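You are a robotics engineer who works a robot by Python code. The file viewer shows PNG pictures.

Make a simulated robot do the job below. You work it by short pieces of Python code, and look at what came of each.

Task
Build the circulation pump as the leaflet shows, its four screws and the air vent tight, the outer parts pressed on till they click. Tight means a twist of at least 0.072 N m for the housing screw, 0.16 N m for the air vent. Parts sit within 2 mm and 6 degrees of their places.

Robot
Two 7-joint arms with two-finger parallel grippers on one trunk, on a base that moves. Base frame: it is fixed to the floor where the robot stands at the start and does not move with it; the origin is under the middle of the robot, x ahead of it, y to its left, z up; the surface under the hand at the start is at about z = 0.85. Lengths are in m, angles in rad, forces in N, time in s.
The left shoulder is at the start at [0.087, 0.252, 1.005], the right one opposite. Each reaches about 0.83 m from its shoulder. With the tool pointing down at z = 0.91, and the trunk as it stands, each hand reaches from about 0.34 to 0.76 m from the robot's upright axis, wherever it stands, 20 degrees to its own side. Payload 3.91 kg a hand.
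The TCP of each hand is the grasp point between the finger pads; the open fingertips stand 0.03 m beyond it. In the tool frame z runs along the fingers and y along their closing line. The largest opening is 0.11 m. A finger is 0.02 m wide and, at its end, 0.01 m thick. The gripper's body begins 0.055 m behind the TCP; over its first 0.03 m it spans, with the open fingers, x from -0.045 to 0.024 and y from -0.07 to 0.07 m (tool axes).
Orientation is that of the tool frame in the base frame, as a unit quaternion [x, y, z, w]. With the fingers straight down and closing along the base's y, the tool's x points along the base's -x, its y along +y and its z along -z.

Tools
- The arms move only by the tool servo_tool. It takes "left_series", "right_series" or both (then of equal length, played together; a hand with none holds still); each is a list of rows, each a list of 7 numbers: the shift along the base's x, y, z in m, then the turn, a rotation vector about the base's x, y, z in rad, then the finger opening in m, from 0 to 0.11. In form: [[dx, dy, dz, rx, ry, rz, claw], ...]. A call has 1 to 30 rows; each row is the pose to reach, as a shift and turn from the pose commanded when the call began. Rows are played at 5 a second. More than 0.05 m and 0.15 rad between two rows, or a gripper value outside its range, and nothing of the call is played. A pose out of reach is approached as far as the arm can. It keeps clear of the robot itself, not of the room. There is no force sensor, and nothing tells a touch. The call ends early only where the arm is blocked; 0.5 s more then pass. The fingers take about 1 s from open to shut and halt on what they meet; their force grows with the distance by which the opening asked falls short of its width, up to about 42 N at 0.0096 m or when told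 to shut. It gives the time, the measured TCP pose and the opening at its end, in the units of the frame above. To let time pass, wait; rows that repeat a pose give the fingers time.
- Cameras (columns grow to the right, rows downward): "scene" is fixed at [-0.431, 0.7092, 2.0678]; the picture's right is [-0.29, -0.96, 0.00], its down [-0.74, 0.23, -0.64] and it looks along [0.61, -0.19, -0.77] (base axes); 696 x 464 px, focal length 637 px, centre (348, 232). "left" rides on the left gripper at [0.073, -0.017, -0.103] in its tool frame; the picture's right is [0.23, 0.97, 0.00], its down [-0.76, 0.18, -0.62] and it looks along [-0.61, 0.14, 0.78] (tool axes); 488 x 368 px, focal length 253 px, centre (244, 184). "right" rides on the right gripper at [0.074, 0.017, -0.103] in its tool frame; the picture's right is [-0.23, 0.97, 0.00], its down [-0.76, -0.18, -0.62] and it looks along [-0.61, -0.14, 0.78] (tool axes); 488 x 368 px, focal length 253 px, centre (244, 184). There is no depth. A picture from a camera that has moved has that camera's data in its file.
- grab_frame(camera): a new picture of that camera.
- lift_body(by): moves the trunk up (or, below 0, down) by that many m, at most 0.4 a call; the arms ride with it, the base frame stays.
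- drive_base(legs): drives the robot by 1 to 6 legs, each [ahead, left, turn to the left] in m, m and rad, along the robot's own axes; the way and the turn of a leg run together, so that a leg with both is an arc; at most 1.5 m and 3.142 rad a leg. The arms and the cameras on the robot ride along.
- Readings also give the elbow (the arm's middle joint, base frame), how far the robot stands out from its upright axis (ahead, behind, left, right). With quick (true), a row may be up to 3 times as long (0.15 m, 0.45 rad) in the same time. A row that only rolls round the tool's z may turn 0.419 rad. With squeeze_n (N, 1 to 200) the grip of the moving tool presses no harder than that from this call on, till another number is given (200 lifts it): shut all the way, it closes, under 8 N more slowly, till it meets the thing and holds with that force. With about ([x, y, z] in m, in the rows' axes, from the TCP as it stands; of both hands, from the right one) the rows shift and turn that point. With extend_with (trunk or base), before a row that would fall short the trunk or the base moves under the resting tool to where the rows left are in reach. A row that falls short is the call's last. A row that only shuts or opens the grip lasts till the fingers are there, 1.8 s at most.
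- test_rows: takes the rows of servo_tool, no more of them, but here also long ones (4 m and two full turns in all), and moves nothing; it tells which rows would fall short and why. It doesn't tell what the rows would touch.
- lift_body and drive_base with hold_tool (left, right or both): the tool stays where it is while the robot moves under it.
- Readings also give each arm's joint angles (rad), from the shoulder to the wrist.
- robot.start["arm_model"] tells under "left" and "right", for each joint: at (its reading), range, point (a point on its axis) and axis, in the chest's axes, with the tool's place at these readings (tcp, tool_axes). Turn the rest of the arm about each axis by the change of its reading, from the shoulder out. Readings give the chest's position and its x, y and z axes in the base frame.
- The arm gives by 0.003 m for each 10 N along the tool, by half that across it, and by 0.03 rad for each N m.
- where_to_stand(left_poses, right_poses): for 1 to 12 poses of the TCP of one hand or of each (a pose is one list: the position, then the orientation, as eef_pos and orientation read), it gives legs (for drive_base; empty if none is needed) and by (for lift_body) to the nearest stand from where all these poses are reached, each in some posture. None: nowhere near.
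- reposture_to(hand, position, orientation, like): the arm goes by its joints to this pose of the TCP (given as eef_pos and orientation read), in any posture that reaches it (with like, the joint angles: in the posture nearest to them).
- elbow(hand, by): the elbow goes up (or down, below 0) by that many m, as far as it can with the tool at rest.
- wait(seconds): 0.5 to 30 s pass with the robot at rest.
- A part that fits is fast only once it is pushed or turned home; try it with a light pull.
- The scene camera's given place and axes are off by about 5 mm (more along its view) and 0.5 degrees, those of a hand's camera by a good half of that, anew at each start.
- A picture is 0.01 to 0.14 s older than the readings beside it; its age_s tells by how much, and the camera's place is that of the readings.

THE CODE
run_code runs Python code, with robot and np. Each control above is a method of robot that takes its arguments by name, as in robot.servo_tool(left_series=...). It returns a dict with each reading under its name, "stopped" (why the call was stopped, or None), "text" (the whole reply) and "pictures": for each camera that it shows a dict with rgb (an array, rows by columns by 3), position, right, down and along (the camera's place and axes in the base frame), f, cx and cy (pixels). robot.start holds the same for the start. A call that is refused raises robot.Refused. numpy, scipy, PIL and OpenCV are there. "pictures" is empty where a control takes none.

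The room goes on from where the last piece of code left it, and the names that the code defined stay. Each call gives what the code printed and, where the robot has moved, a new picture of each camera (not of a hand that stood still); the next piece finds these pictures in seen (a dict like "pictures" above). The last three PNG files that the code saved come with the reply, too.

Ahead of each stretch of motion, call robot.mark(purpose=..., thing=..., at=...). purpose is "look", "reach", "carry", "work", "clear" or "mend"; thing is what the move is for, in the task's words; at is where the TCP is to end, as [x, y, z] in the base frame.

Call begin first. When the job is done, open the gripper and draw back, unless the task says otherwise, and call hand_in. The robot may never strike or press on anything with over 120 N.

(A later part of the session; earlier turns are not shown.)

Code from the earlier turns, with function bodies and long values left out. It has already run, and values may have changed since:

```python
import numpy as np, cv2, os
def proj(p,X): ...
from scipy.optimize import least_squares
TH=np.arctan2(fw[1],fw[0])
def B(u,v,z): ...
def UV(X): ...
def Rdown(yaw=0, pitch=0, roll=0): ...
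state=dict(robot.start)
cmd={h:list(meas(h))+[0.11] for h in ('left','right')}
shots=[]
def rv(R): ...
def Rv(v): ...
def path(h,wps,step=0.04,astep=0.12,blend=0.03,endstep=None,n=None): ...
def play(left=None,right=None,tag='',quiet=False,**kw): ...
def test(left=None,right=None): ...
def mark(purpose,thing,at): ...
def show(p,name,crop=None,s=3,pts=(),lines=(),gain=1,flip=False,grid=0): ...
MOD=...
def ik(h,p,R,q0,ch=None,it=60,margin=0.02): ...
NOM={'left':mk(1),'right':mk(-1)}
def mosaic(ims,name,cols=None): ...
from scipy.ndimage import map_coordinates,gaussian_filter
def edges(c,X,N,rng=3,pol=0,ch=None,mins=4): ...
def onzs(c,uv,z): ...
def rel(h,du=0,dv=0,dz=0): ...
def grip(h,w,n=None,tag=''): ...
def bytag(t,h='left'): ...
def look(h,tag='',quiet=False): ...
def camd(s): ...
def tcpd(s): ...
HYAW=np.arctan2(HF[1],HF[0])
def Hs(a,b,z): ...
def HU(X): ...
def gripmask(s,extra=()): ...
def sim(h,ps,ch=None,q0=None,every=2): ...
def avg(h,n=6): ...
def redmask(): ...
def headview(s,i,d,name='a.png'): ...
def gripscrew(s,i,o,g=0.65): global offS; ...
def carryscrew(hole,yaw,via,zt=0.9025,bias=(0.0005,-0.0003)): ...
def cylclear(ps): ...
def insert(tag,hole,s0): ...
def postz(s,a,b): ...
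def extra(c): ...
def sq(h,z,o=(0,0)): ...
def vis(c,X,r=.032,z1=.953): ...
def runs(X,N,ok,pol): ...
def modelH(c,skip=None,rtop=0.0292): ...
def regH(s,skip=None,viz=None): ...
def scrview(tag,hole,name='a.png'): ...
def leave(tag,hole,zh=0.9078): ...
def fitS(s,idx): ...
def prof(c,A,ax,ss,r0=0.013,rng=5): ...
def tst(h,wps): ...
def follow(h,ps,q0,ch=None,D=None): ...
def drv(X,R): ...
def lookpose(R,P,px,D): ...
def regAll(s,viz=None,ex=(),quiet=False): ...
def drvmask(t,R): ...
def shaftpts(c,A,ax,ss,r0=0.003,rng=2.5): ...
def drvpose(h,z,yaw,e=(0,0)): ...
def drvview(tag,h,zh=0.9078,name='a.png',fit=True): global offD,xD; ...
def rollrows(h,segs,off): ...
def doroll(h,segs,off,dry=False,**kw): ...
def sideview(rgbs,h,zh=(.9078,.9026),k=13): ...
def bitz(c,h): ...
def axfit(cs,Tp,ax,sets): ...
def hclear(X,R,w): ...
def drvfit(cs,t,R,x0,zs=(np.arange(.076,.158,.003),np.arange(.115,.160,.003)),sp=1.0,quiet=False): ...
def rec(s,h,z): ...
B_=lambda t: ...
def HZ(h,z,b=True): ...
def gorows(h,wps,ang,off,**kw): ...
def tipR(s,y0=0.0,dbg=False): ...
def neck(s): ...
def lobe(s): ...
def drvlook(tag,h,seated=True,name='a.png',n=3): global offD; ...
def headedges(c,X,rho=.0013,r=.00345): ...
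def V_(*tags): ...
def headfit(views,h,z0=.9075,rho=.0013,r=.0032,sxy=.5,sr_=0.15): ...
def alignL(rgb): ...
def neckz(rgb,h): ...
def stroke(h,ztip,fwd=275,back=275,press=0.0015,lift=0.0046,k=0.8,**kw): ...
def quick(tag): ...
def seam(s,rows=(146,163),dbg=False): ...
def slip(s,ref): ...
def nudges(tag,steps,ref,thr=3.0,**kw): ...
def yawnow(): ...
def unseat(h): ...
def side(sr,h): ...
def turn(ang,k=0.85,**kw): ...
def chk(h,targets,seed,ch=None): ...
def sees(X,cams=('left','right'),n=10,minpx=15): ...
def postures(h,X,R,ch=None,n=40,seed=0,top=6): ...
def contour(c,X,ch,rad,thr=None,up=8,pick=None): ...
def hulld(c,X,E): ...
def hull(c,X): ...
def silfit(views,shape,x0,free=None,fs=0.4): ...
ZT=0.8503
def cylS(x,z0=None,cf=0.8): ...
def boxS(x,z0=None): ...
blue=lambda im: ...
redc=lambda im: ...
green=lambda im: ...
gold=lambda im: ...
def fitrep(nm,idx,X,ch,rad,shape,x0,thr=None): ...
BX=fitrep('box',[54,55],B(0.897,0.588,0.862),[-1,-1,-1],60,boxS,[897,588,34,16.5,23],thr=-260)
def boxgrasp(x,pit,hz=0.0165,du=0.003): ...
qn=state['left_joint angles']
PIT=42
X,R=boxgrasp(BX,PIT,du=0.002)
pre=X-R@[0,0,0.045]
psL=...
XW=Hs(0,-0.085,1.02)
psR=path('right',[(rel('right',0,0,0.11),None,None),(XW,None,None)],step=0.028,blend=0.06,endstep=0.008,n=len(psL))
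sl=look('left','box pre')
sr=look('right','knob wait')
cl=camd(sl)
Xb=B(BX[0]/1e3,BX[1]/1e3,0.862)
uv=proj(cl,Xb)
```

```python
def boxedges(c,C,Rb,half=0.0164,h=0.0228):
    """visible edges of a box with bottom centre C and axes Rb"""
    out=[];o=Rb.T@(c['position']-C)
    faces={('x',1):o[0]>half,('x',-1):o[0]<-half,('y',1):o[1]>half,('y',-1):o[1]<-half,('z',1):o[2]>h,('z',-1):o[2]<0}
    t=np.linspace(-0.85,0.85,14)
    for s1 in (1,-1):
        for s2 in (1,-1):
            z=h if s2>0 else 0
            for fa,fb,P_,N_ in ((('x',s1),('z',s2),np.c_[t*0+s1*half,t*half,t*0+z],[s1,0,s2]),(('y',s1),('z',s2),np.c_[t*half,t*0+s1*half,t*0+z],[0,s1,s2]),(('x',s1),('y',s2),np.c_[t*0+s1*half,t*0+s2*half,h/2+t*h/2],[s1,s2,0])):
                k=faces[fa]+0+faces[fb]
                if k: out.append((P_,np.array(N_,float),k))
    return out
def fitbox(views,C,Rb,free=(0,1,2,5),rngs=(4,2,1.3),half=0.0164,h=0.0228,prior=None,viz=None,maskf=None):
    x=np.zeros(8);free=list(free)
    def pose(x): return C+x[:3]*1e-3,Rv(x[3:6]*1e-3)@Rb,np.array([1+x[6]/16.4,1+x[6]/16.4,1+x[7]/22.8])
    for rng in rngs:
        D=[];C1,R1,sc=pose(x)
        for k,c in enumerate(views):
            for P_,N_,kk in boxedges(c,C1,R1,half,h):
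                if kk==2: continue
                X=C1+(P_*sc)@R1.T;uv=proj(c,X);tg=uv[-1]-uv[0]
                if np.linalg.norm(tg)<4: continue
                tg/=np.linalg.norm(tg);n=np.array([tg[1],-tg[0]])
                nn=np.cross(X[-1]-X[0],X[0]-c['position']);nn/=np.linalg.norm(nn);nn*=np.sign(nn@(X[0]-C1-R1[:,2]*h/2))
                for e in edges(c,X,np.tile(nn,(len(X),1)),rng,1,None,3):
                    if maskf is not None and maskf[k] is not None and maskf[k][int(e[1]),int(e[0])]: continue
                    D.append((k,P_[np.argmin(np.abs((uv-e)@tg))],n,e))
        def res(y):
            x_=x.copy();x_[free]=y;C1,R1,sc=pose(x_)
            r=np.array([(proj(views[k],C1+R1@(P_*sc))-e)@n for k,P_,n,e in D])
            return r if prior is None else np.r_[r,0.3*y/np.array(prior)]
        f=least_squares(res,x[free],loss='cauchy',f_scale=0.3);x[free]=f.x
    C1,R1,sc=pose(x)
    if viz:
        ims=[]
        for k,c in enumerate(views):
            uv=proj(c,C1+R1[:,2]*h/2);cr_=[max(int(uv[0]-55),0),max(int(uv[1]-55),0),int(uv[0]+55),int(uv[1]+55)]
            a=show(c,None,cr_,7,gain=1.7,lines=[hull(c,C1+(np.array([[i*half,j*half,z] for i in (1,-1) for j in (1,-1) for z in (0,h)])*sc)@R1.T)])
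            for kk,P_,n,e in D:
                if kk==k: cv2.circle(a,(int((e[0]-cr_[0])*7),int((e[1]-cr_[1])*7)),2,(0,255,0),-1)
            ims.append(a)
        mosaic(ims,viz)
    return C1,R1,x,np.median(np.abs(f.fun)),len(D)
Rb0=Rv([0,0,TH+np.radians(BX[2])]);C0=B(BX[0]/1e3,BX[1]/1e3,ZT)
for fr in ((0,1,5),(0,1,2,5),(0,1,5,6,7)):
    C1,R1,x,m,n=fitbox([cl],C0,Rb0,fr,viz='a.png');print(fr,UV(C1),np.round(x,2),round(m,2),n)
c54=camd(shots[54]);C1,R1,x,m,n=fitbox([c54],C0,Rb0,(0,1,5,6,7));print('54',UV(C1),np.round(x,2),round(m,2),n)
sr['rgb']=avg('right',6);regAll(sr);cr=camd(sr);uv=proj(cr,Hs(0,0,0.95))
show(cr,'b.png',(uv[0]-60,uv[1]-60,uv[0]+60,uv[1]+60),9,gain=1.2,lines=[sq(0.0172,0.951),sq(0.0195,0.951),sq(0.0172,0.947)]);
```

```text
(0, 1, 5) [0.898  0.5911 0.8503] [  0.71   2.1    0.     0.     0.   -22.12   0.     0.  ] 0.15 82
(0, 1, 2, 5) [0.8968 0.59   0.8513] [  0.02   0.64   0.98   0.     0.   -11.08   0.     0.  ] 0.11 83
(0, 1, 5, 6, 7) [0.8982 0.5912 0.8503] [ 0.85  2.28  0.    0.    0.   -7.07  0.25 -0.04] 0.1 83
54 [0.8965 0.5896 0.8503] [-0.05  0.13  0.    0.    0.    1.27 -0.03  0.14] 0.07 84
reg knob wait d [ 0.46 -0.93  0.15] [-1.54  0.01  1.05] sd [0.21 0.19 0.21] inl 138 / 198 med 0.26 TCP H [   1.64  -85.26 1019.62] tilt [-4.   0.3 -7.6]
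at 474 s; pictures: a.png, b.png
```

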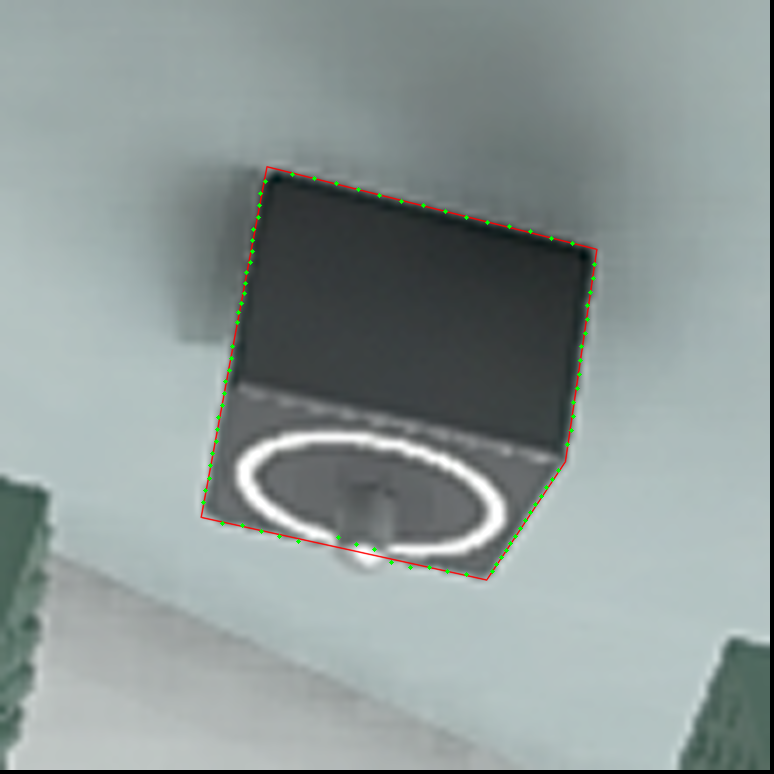

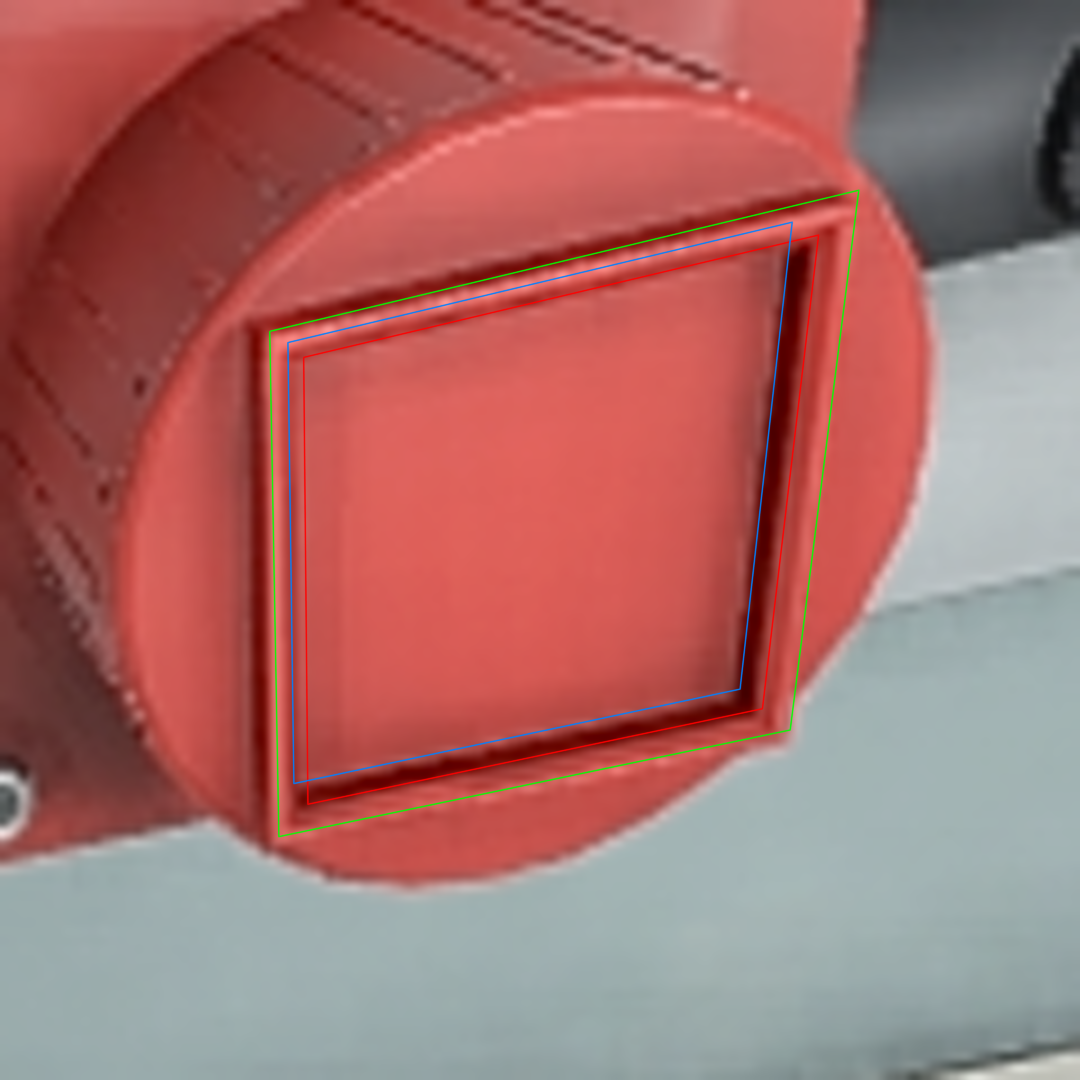

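```python
BX2=np.array([896.8,590.0,33.3,16.4,22.8])
X,R=boxgrasp(BX2,PIT,du=0.002);Xc=X-np.array([0,0,0.0003])
ps=path('left',[(Xc,R,0.05)],step=0.016,endstep=0.004);test(left=ps)
mark('reach','terminal box',X)
r=play(left=ps)
sl=look('left','box at');sl['rgb']=avg('left',4);cl=camd(sl)
C1,R1,x,m,n=fitbox([cl],B(0.8968,0.590,ZT),Rv([0,0,TH+np.radians(33.3)]),(0,1,2,5),viz='a.png');print(UV(C1),np.round(x,2),m,n,'in tool',sl['_R'].T@(C1-sl['_t']),'want',R.T@(B(0.8968,0.59,ZT)-X))
```

```text
every row is in reach
left t 476.2 uvz [0.8812 0.5817 0.8914] err mm [-0.52  1.65  2.61] rot err [-0.0048  0.0011 -0.0004] w 0.0509 q [-1.157, 2.506, 0.482, 0.951, 1.339, -0.501, 1.548]
left box at TCP [0.8818 0.5806 0.8907] err mm [0.14 0.48 1.9 ] rot mrad [-3.1  2.  -0.7] w 0.0509
[0.8955 0.5896 0.8507] [-1.05 -0.95  0.44  0.    0.   -2.17  0.    0.  ] 0.11228767442364558 79 in tool [0.0145 0.0001 0.0407] want [0.0125 0.     0.0409]
at 476 s; pictures: scene, left, a.png
```

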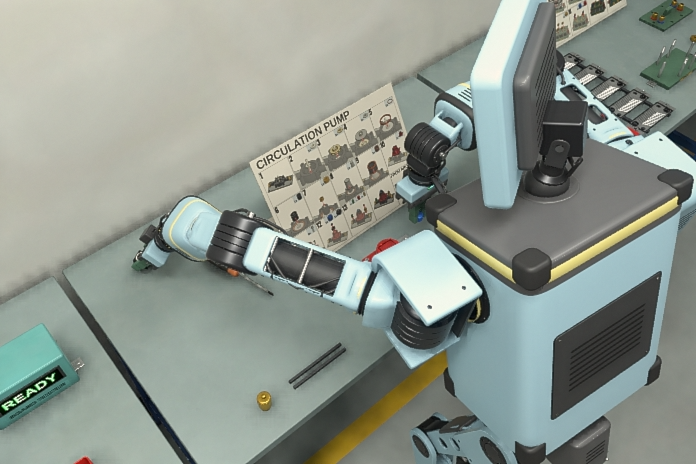

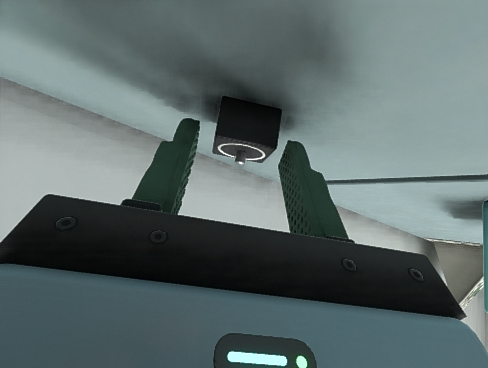

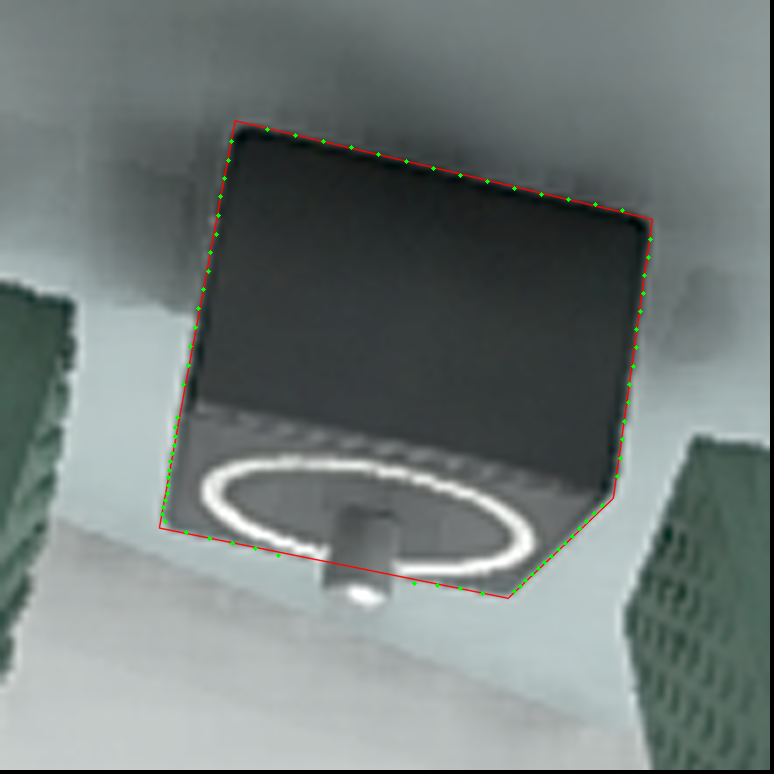

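```python
r=grip('left',0.0,42)
sl=look('left','box gripped');sl['rgb']=avg('left',4);cl=camd(sl)
gm=gripmask(sl,())
C1,R1,x,m,n=fitbox([cl],C1,R1,(0,1,5),viz='a.png',maskf=[gm]);print(UV(C1),np.round(x,2),m,n)
offB=sl['_R'].T@(C1-sl['_t']);RB=sl['_R'].T@R1;print(offB,RB)
# tool pose for the box standing in the pocket
Rbox=Rv([0,0,HYAW-np.pi/2]);RLp=Rbox@RB.T
def boxTCP(a,b,z): return Hs(a,b,z)-RLp@offB
Xh=boxTCP(0,0,0.962)
way=[(rel('left',-0.012,-0.008,0.05),cmd['left'][1]),(B(0.70,0.52,1.0),Rdown(TH-np.radians(5),np.radians(PIT))),(B(0.53,0.36,1.03),Rdown(TH-np.radians(70),np.radians(PIT))),(boxTCP(0,0,0.985),RLp),(Xh,RLp)]
print(tst('left',way+[(boxTCP(0,0,0.94),RLp)]))
ps=path('left',[(p,R_,None) for p,R_ in way],step=0.035,blend=0.06,endstep=0.005);print(len(ps));test(left=ps)
q=sim('left',ps,every=2)
```

```text
left t 476.8 uvz [0.8811 0.5816 0.8913] err mm [-0.56  1.56  2.51] rot err [-0.0048  0.0011 -0.0004] w 0.0326 q [-1.159, 2.506, 0.482, 0.951, 1.339, -0.501, 1.548]
left box gripped TCP [0.8818 0.5805 0.8906] err mm [0.1  0.38 1.79] rot mrad [-3.1  2.2 -0.7] w 0.0326
[0.8957 0.5896 0.8507] [ 0.24  0.13  0.    0.    0.   12.64  0.    0.  ] 0.10720706335967321 38
[0.0141 0.     0.0408] [[-0.7454  0.0074 -0.6665]
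 [ 0.0112  0.9999 -0.0014]
 [ 0.6665 -0.0085 -0.7455]]
every row is in reach
26
every row is in reach
[0.8782 0.5777 0.9034] e 0.0 clear [0.125 4.    0.098] elbow [0.5242 0.5204 1.2286] [-1.1   2.49  0.46  1.02  1.3  -0.52  1.59]
[0.8458 0.5647 0.9474] e 0.0001 clear [0.123 3.    0.13 ] elbow [0.4978 0.5525 1.2826] [-0.87  2.39  0.38  1.34  1.11 -0.55  1.69]
[0.7869 0.5467 0.9686] e 0.0001 clear [ 0.129 13.     0.188] elbow [0.4467 0.6031 1.3108] [-0.63  2.22  0.28  1.68  0.83 -0.53  1.69]
[0.7292 0.5279 0.9892] e 0.0001 clear [ 0.124 13.     0.245] elbow [0.3906 0.642  1.3226] [-0.35  2.07  0.09  1.93  0.73 -0.48  1.52]
[0.6827 0.5023 1.0027] e 0.0 clear [ 0.136 13.     0.291] elbow [0.3544 0.6548 1.3384] [-0.09  2.05 -0.14  2.09  0.7  -0.36  1.36]
[0.647  0.4702 1.0093] e 0.0 clear [ 0.117 17.     0.327] elbow [0.3413 0.6512 1.3576] [ 0.02  2.1  -0.27  2.19  0.65 -0.21  1.26]
[0.6123 0.4374 1.0155] e 0.0 clear [ 0.105 17.     0.362] elbow [0.3365 0.6423 1.3768] [ 0.07  2.16 -0.34  2.27  0.6  -0.06  1.18]
[0.5775 0.4047 1.0216] e 0.0 clear [ 0.111 17.     0.388] elbow [0.3377 0.6302 1.3943] [ 0.07  2.23 -0.36  2.33  0.53  0.07  1.11]
[0.5442 0.3695 1.0271] e 0.0 clear [ 0.13  17.     0.408] elbow [0.3461 0.6158 1.4079] [ 0.04  2.29 -0.32  2.39  0.46  0.17  1.06]
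[0.5204 0.3178 1.0286] e 0.0 clear [ 0.149 17.     0.421] elbow [0.374  0.5978 1.41  ] [-0.08  2.33 -0.13  2.45  0.44  0.15  1.05]
[0.5044 0.2526 1.0267] e 0.0 clear [ 0.158 12.     0.429] elbow [0.4197 0.5664 1.4029] [-0.28  2.4   0.16  2.47  0.47  0.07  1.07]
[0.4913 0.1978 1.0238] e 0.0 clear [ 0.164 12.     0.436] elbow [0.4576 0.5265 1.3962] [-0.43  2.51  0.39  2.44  0.5   0.03  1.09]
[0.4901 0.1928 1.0067] e 0.0001 clear [ 0.156 12.     0.436] elbow [0.472  0.5261 1.3767] [-0.52  2.5   0.43  2.43  0.48 -0.02  1.07]
[0.4901 0.1928 1.0018] e 0.0 clear [ 0.153 12.     0.436] elbow [0.475  0.5271 1.3712] [-0.54  2.5   0.43  2.42  0.48 -0.03  1.06]
at 477 s; pictures: scene, left, a.png
```

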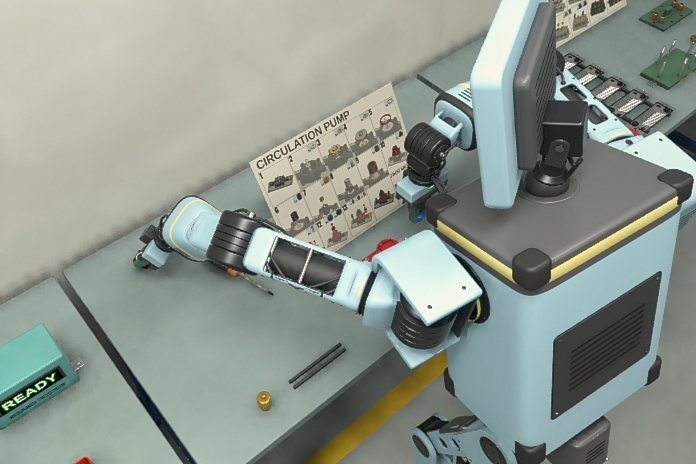

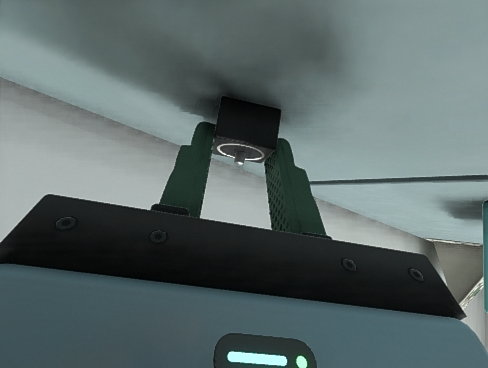

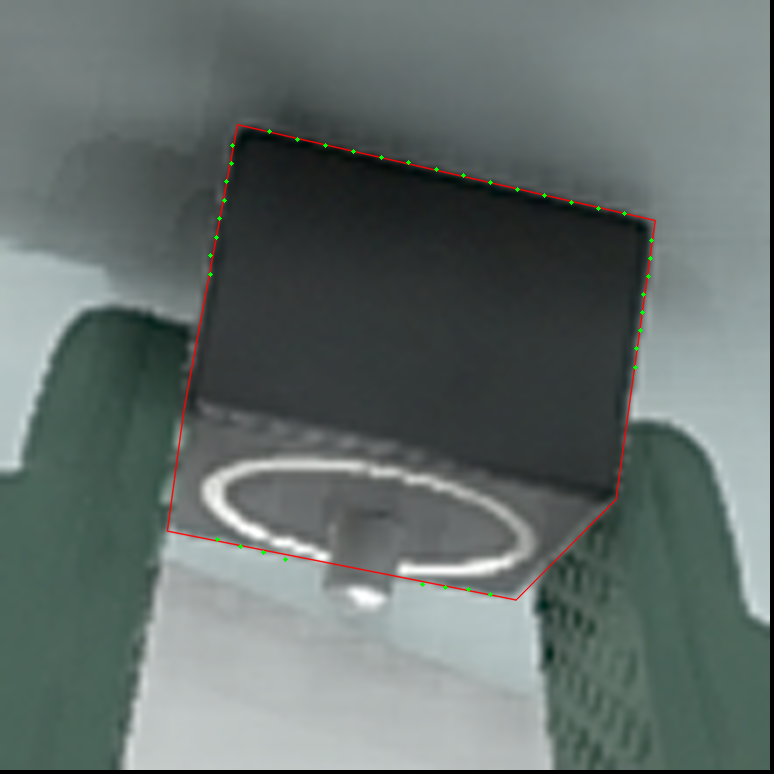

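```python
pb=np.arctan2(0.6665,0.7455)
RB=np.array([[-np.cos(pb),0,-np.sin(pb)],[0,1,0],[np.sin(pb),0,-np.cos(pb)]])
RLp=Rbox@RB.T
Xh=boxTCP(0,0,0.956)
way[-2]=(boxTCP(0,0.004,0.985),RLp);way[-1]=(Xh,RLp)
ps=path('left',[(p,R_,None) for p,R_ in way],step=0.035,blend=0.06,endstep=0.003);print(len(ps));test(left=ps)
mark('carry','terminal box',Xh)
r=play(left=ps)
def boxlook(tag,name='a.png',n=4):
    sl=look('left',tag);sr=look('right',tag,quiet=True);sl['rgb']=avg('left',n);sr['rgb']=avg('right',n)
    return sl,sr
sl,sr=boxlook('box over')
```

```text
27
every row is in reach
left t 482.6 uvz [0.4893 0.1935 0.9953] err mm [-0.58  0.74 -0.54] rot err [ 0.0017  0.0016 -0.0012] w 0.0326 q [-0.599, 2.48, 0.452, 2.414, 0.532, -0.058, 0.981]
left box over TCP [0.4891 0.1937 0.9952] err mm [-0.82  0.99 -0.59] rot mrad [ 0.9 -0.3 -1.4] w 0.0326
at 483 s; pictures: scene, left
```

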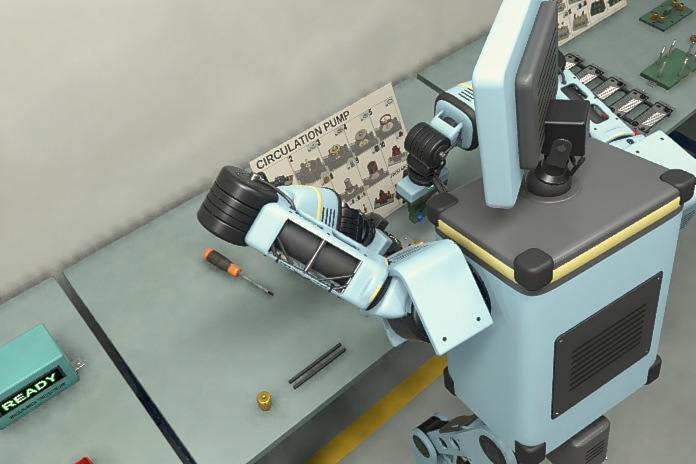

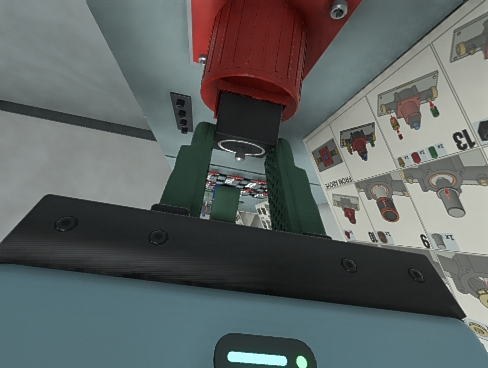

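```python
def lfingers(t,R,w):
    return [np.array([t+R@[x,sg*y,z] for x in (-.0105,.0105) for y in (w/2,w/2+0.015) for z in (0.031,-0.06)]) for sg in (1,-1)]+[np.array([t+R@[x,y,z] for x in (-.046,.025) for y in (-.072,.072) for z in (-0.054,-0.13)])]
def boxpts(C,Rb,half=0.0175,h=0.031): return C+np.array([[i*half,j*half,z] for i in (1,-1) for j in (1,-1) for z in (-0.001,h)])@Rb.T
t,R=sl['_t'],sl['_R'];Cb=t+R@offB;Rb=R@RB;print('box by readings',np.round(HU(Cb)*1e3,2))
regAll(sr,ex=lfingers(t,R,0.033)+[boxpts(Cb,Rb)],viz='c.png');cr=camd(sr)
uv=proj(cr,Hs(0,0,0.96));cl=camd(sl);ul=proj(cl,Hs(0,0,0.96))
bl=lambda C,Rb:[C+np.array([[i*.0164,j*.0164,z] for i,j in ((1,1),(1,-1),(-1,-1),(-1,1),(1,1))])@Rb.T for z in (0,0.0228)]
show(cr,'a.png',(uv[0]-60,uv[1]-60,uv[0]+60,uv[1]+60),9,gain=1.5,lines=[sq(0.0172,0.951),sq(0.0195,0.951)]+bl(Cb,Rb));
show(cl,'b.png',(ul[0]-65,ul[1]-50,ul[0]+65,ul[1]+50),9,gain=1.9,lines=[sq(0.0172,0.951),sq(0.0195,0.951)]+bl(Cb,Rb));
```

```text
box by readings [ -0.84   1.02 955.39]
Traceback (most recent call last):
  File "code168", line 4, in regAll
    return register(s,M=M,viz=viz,extra=ex,quiet=quiet)
  File "code26", line 44, in register
    r0=f(x);J=np.stack([(f(x+e*1e-3)-r0)*1e3 for e in np.eye(6)],1);w=1/(1+(r0/max(0.25,rng/2/(it+1)))**2)**2/0.5**2
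  File "code26", line 41, in <lambda>
    f=lambda x:((proj(cam(s,None,x*1e-3),XS)-ES)*NS).sum(1)
                 ~~~~^^^^^^^^^^^^^^^^^^^^^^^
  File "code2", line 10, in proj
    X=np.asarray(X,float)-p['position']
      ~~~~~~~~~~~~~~~~~~~^~~~~~~~~~~~~~
ValueError: operands could not be broadcast together with shapes (0,) (3,)
at 483 s; pictures: none, as the robot has not moved
```

```python
exm=lfingers(t,R,0.033)[:2]+[boxpts(Cb,Rb)]
regAll(sr,ex=exm,viz='c.png');cr=camd(sr)
uv=proj(cr,Hs(0,0,0.96));cl=camd(sl);ul=proj(cl,Hs(0,0,0.96))
bl=lambda C,Rb:[C+np.array([[i*.0164,j*.0164,z] for i,j in ((1,1),(1,-1),(-1,-1),(-1,1),(1,1))])@Rb.T for z in (0,0.0228)]
show(cr,'a.png',(uv[0]-60,uv[1]-60,uv[0]+60,uv[1]+60),9,gain=1.5,lines=[sq(0.0172,0.951),sq(0.0195,0.951)]+bl(Cb,Rb));
show(cl,'b.png',(ul[0]-65,ul[1]-50,ul[0]+65,ul[1]+50),9,gain=1.9,lines=[sq(0.0172,0.951),sq(0.0195,0.951)]+bl(Cb,Rb));
```

```text
reg box over d [ 0.4  -1.02  0.21] [-1.09 -0.14  0.66] sd [0.22 0.22 0.25] inl 107 / 139 med 0.24 TCP H [   1.69  -85.7  1019.65] tilt [-3.6  0.5 -8. ]
at 483 s; pictures: c.png, a.png, b.png
```

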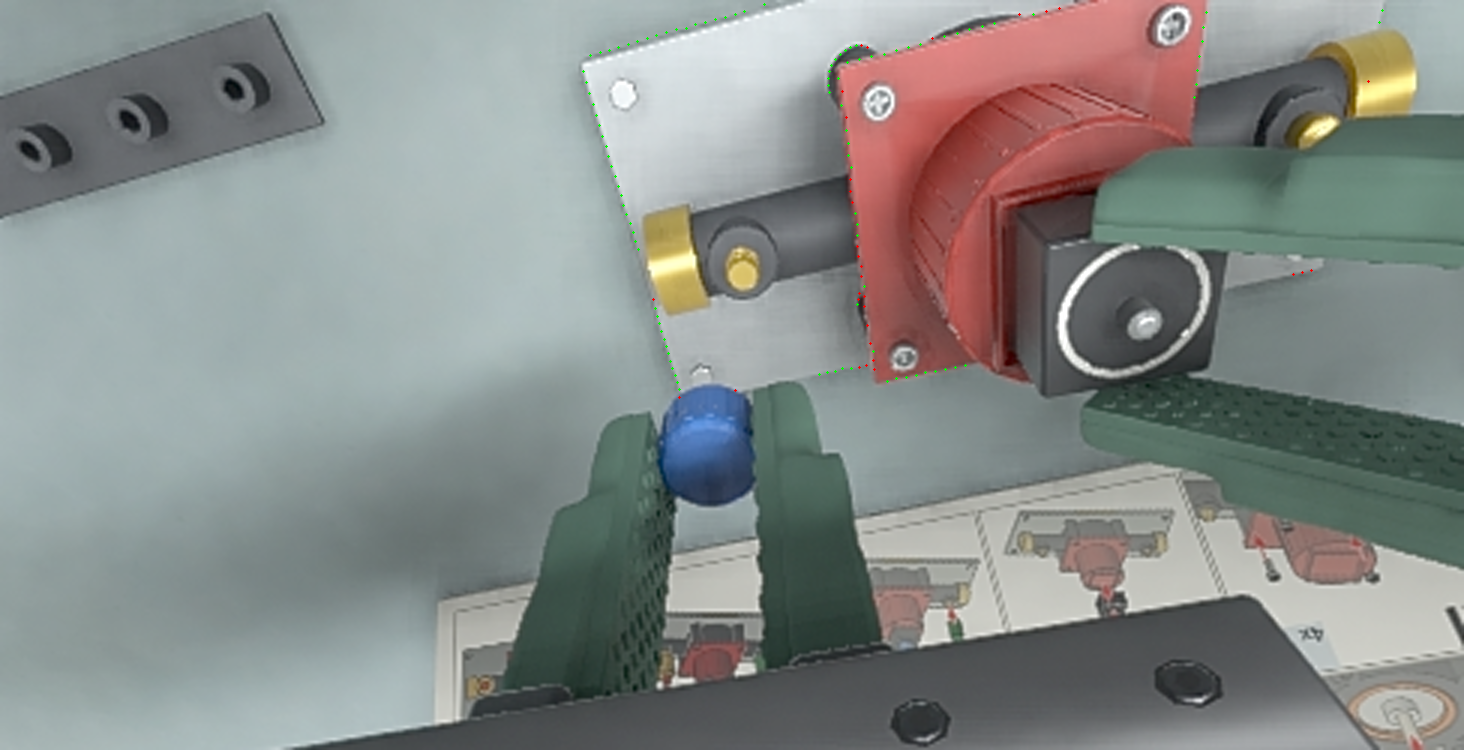

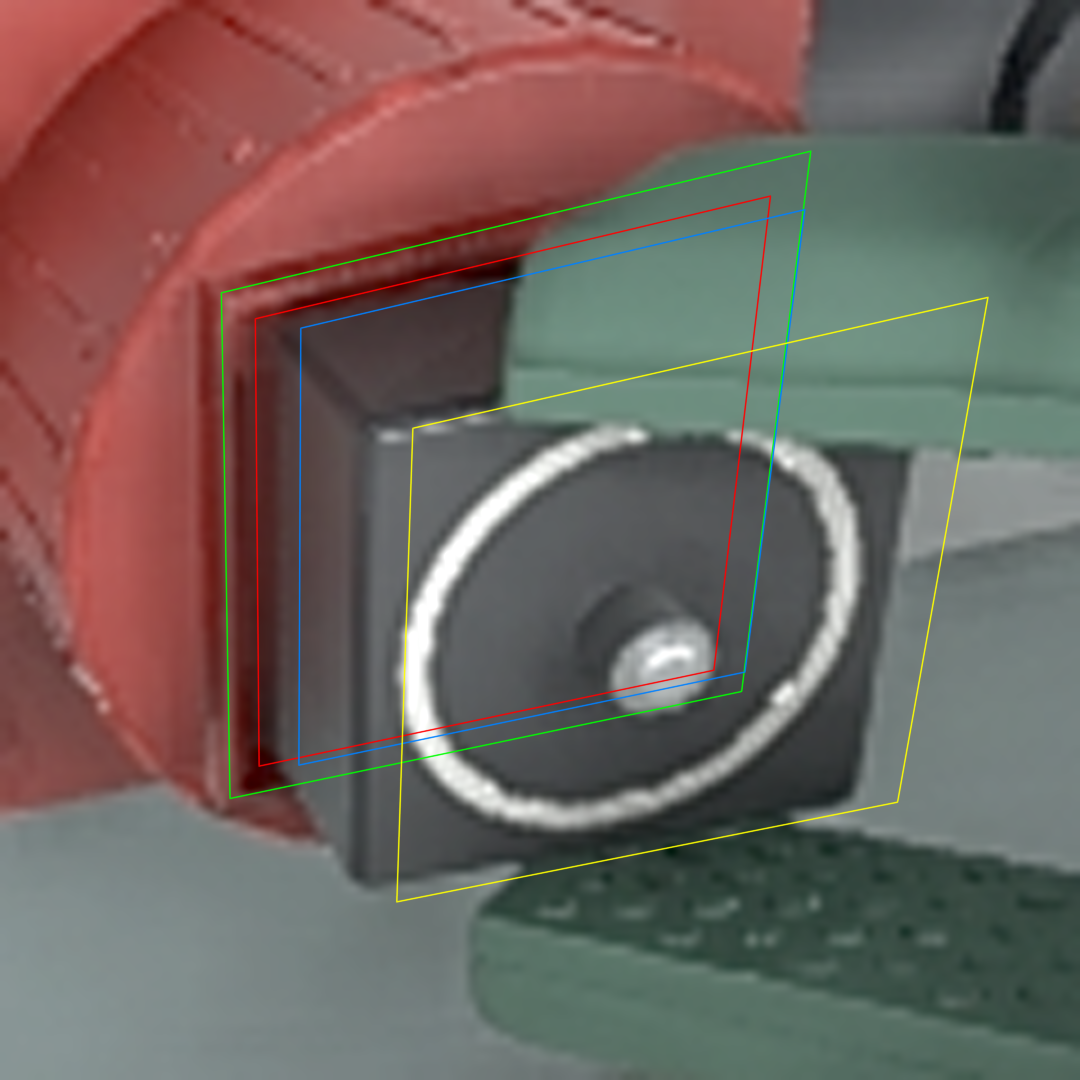

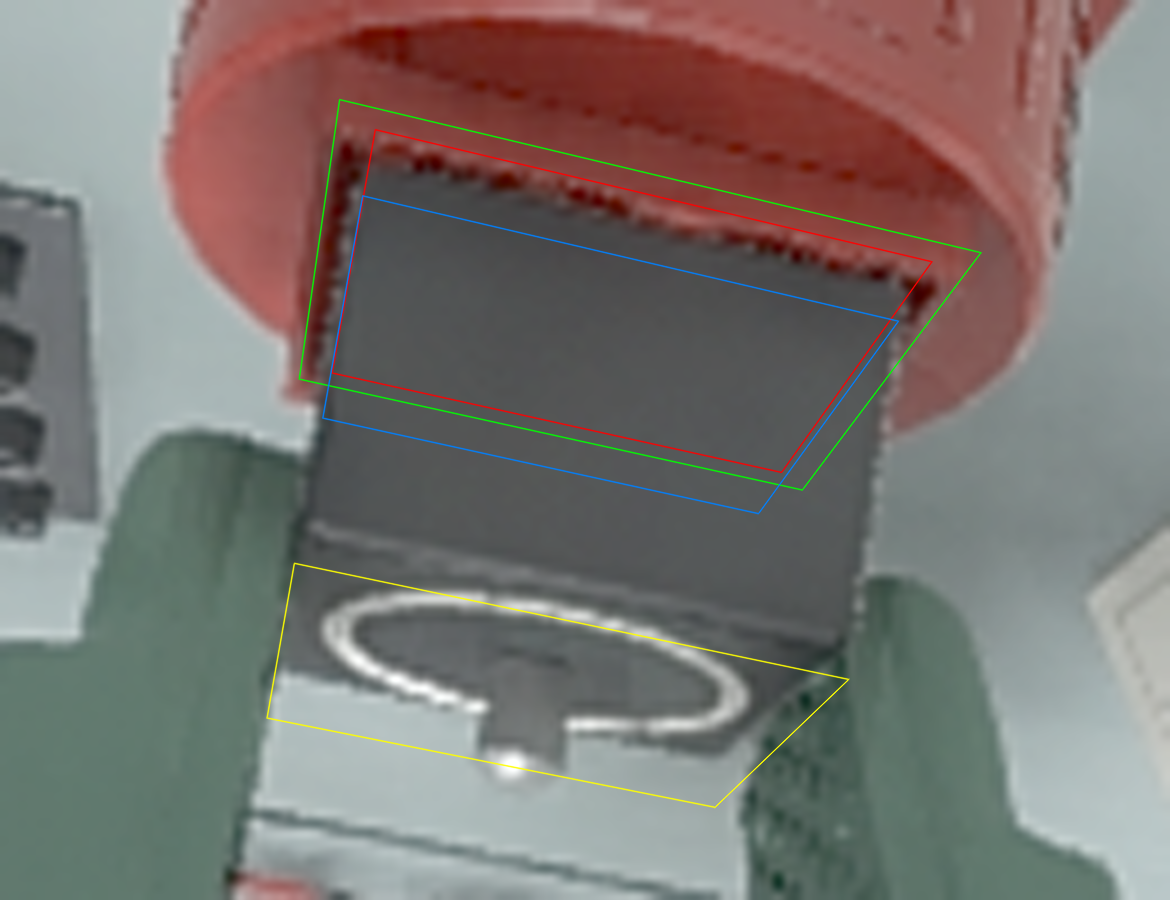

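```python
def lmask(c,t,R,w=0.0326):
    M=np.zeros((368,488),np.uint8)
    for X in [np.array([t+R@[x,sg*y,z] for x in (-.0098,.0098) for y in (w/2+.0005,w/2+0.011) for z in (0.0305,-0.03)]) for sg in (1,-1)]:
        cv2.fillConvexPoly(M,cv2.convexHull(np.round(proj(c,X)).astype(np.int32)),1)
    return cv2.dilate(M,np.ones((3,3),np.uint8))
def boxfeat(c,C,Rb,mask=None,h=0.0228,half=0.0164,rr=None,rng=3):
    """edge points of the box: (point in box frame, image normal, measured px)"""
    D=[]
    for P_,N_,kk in boxedges(c,C,Rb,half,h):
        if kk==2: continue
        X=C+P_@Rb.T;uv=proj(c,X);tg=uv[-1]-uv[0]
        if np.linalg.norm(tg)<4: continue
        tg/=np.linalg.norm(tg);n=np.array([tg[1],-tg[0]])
        nn=np.cross(X[-1]-X[0],X[0]-c['position']);nn/=np.linalg.norm(nn);nn*=np.sign(nn@(X[0]-C-Rb[:,2]*h/2))
        bottom=P_[:,2].max()<1e-6
        for e in edges(c,X,np.tile(nn,(len(X),1)),rng,1,[2.5,-1.25,-1.25] if bottom else None,3):
            if mask is not None and mask[int(e[1]),int(e[0])]: continue
            D.append((P_[np.argmin(np.abs((uv-e)@tg))],n,e))
    return D+ringfeat(c,C,Rb,mask,h,rr or RING,rng)
RING=0.0135
def ringfeat(c,C,Rb,mask,h,rr,rng):
    D=[];g=c['rgb'].astype(float).min(2);a=np.linspace(0,2*np.pi,49)[:-1]
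    P_=np.c_[rr*np.cos(a),rr*np.sin(a),a*0+h];uv=proj(c,C+P_@Rb.T);tg=np.roll(uv,-1,0)-np.roll(uv,1,0);tg/=np.linalg.norm(tg,axis=1)[:,None];ts=np.arange(-rng-1,rng+1.01,0.1)
    for p_,q,t_ in zip(P_,uv,tg):
        n=np.array([t_[1],-t_[0]]);pp=q+ts[:,None]*n;pr=gaussian_filter(map_coordinates(g,[pp[:,1]-.5,pp[:,0]-.5],order=1),4);i=pr.argmax()
        if 8<i<len(ts)-9 and pr[i]-max(pr[max(i-22,0)],pr[min(i+22,len(ts)-1)])>25:
            e=q+ts[i]*n
            if mask is None or not mask[int(e[1]),int(e[0])]: D.append((p_,n,e))
    return D
def fitbox2(views,masks,C,Rb,free=(0,1,2,3,4,5),rngs=(5,3,2,1.5),prior=(5,5,5,50,50,50),viz=None,quiet=False):
    x=np.zeros(6);free=list(free);pose=lambda x:(C+x[:3]*1e-3,Rv(x[3:]*1e-3)@Rb)
    for rng in rngs:
        C1,R1=pose(x);D=[[np.array(z) for z in zip(*boxfeat(c,C1,R1,m,rng=rng))] for c,m in zip(views,masks)]
        def res(y):
            x_=x.copy();x_[free]=y;C1,R1=pose(x_)
            return np.concatenate([((proj(c,C1+d[0]@R1.T)-d[2])*d[1]).sum(1) for c,d in zip(views,D)]+[0.3*y/np.array(prior)[free]])
        f=least_squares(res,x[free],loss='cauchy',f_scale=max(0.3,rng/5));x[free]=f.x
    C1,R1=pose(x)
    if viz:
        ims=[]
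        for c,d in zip(views,D):
            uv=proj(c,C1+R1[:,2]*0.011);cr_=[max(int(uv[0]-55),0),max(int(uv[1]-55),0),int(uv[0]+55),int(uv[1]+55)]
            a=show(c,None,cr_,7,gain=1.7,lines=bl(C1,R1)+[sq(0.0195,ZR)])
            for e in d[2]: cv2.circle(a,(int((e[0]-cr_[0])*7),int((e[1]-cr_[1])*7)),2,(255,255,0),-1)
            ims.append(a)
        mosaic(ims,viz)
    if not quiet: print('box H',np.round(HU(C1)*1e3,2),'rot',np.round(UV(rv(R1@Rbox.T))*1e3,1),'med',round(np.median(np.abs(f.fun)),2),len(f.fun))
    return C1,R1
ZR=0.9515
# ring radius from the picture on the table
c54=camd(shots[54]);C54=B(0.8965,0.5896,ZT);R54=Rv([0,0,TH+np.radians(33.8)])
D=ringfeat(c54,C54,R54,None,0.0228,0.0135,3);Q=onzs(c54,np.array([d[2] for d in D]),ZT+0.0228);print('ring',np.linalg.norm(Q[:,:2]-Q[:,:2].mean(0),axis=1).mean(),UV(Q.mean(0)),len(D))
RING=np.linalg.norm(Q[:,:2]-Q[:,:2].mean(0),axis=1).mean()
Cg=Cb+B(0,-0.001,-0.0025)
mr=lmask(cr,t,R);ml=gripmask(sl,())
C1,R1=fitbox2([cr],[mr],Cg,Rb)
C1,R1=fitbox2([cl],[None],Cg,Rb)
C1,R1=fitbox2([cr,cl],[mr,None],Cg,Rb,viz='a.png')
print(R.T@(C1-t),offB)
sg_=bytag('box gripped');cg=camd(sg_);C2,R2=fitbox2([cg],[None],sg_['_t']+sg_['_R']@offB,sg_['_R']@RB,quiet=True);print(sg_['_R'].T@(C2-sg_['_t']),rv(sg_['_R'].T@R2@RB.T),rv(R.T@R1@RB.T))
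mosaic([show(cg,None,(190,80,310,190),6,gain=1.8),show(cl,None,(190,80,310,190),6,gain=1.8)],'b.png')
```

```text
ring 0.013221977059789001 [0.8966 0.5899 0.8731] 48
box H [ -2.31  -3.63 957.72] rot [-50.2 -23.3 -33.9] med 0.31 78
box H [ -1.8    4.28 953.76] rot [61.6 10.5 -4.3] med 0.31 121
box H [ -0.85   0.42 952.64] rot [49.8  2.5 -2.4] med 0.29 182
[0.0155 0.     0.0432] [0.0141 0.     0.0408]
[0.0136 0.0001 0.0411] [-0.0075  0.0083 -0.0078] [ 0.0033  0.0488 -0.0015]
at 483 s; pictures: a.png, b.png
```

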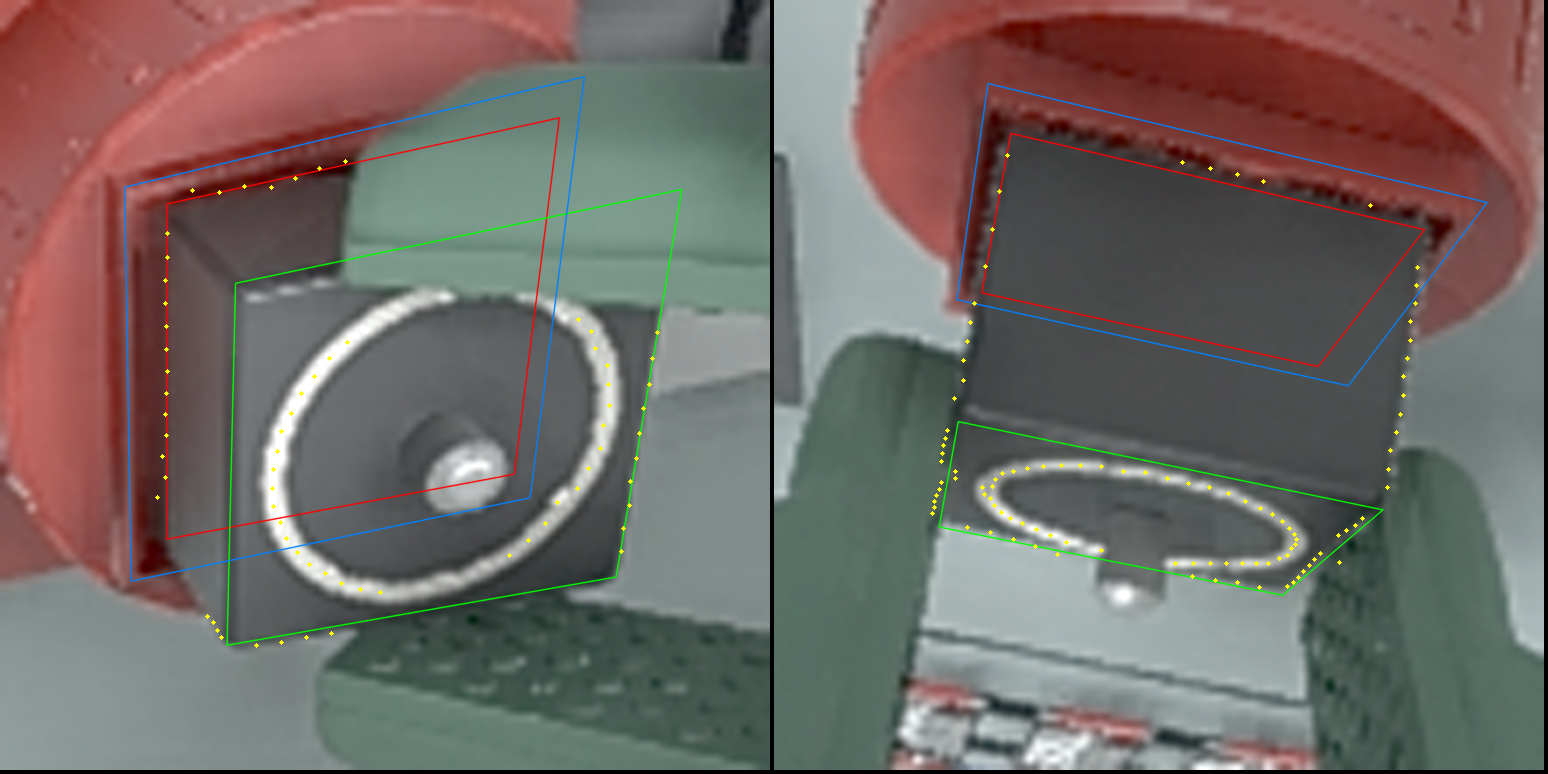

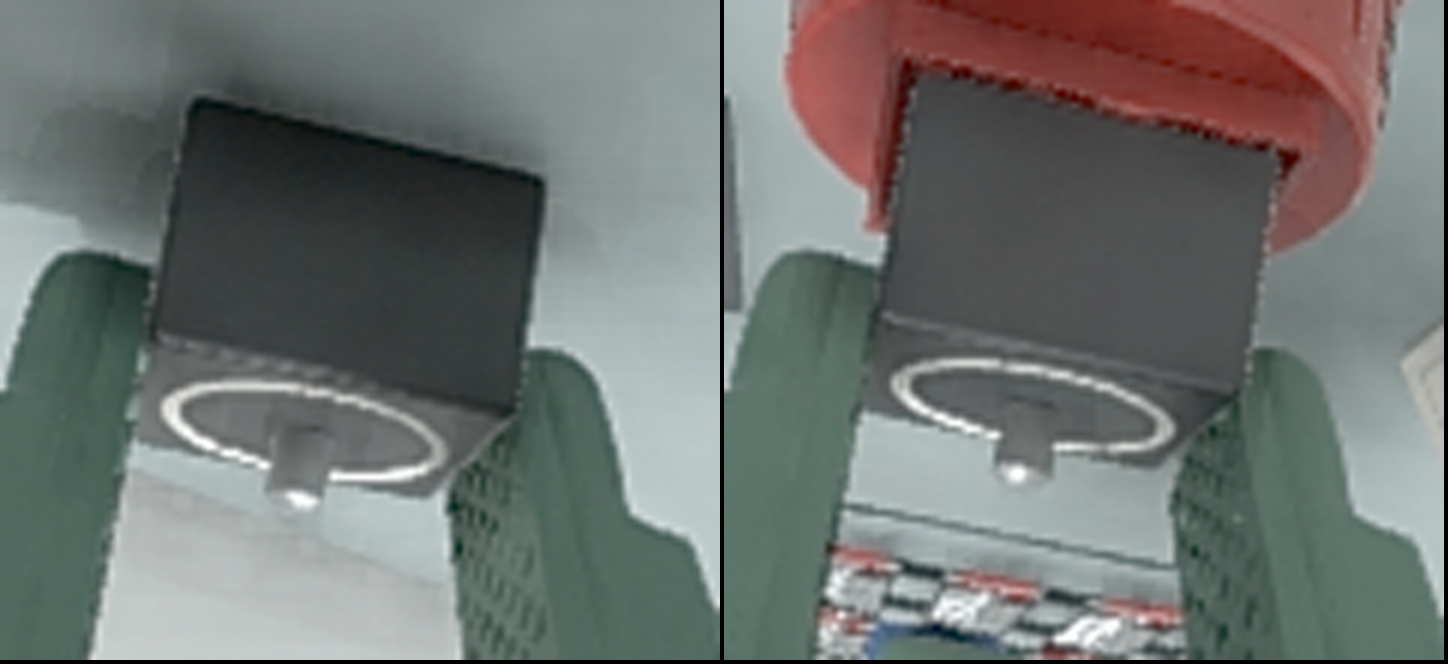

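```python
regAll(sl,ex=[boxpts(C1,R1)],viz='c.png');cl=camd(sl)
C1,R1=fitbox2([cr,cl],[mr,None],C1,R1,viz='a.png')
tl,Rl=tcpd(sl);print(Rl.T@(C1-tl),offB)
s1=bytag('ho back');c1=camd(s1);u1=proj(c1,Hs(0,0,0.95))
ul=proj(cl,Hs(0,0,0.95))
mosaic([show(c1,None,(u1[0]-35,u1[1]-25,u1[0]+35,u1[1]+25),11,gain=1.3,lines=[sq(0.0195,0.9515),sq(0.0195,0.947)]),show(cl,None,(ul[0]-55,ul[1]-40,ul[0]+55,ul[1]+40),7,gain=1.7,lines=[sq(0.0195,0.9515),sq(0.0195,0.947)])],'b.png')
```

```text
reg box over d [ 0.61  0.24 -0.42] [-0.16  0.21 -0.2 ] sd [0.31 0.47 0.2 ] inl 57 / 77 med 0.27 TCP H [ -0.26  17.88 994.83] tilt [ -574.5  -567.4 -1506.5]
box H [ -0.23   0.61 952.23] rot [45.4  4.8  1.3] med 0.31 192
[0.0155 0.0001 0.0433] [0.0141 0.     0.0408]
at 483 s; pictures: c.png, a.png, b.png
```

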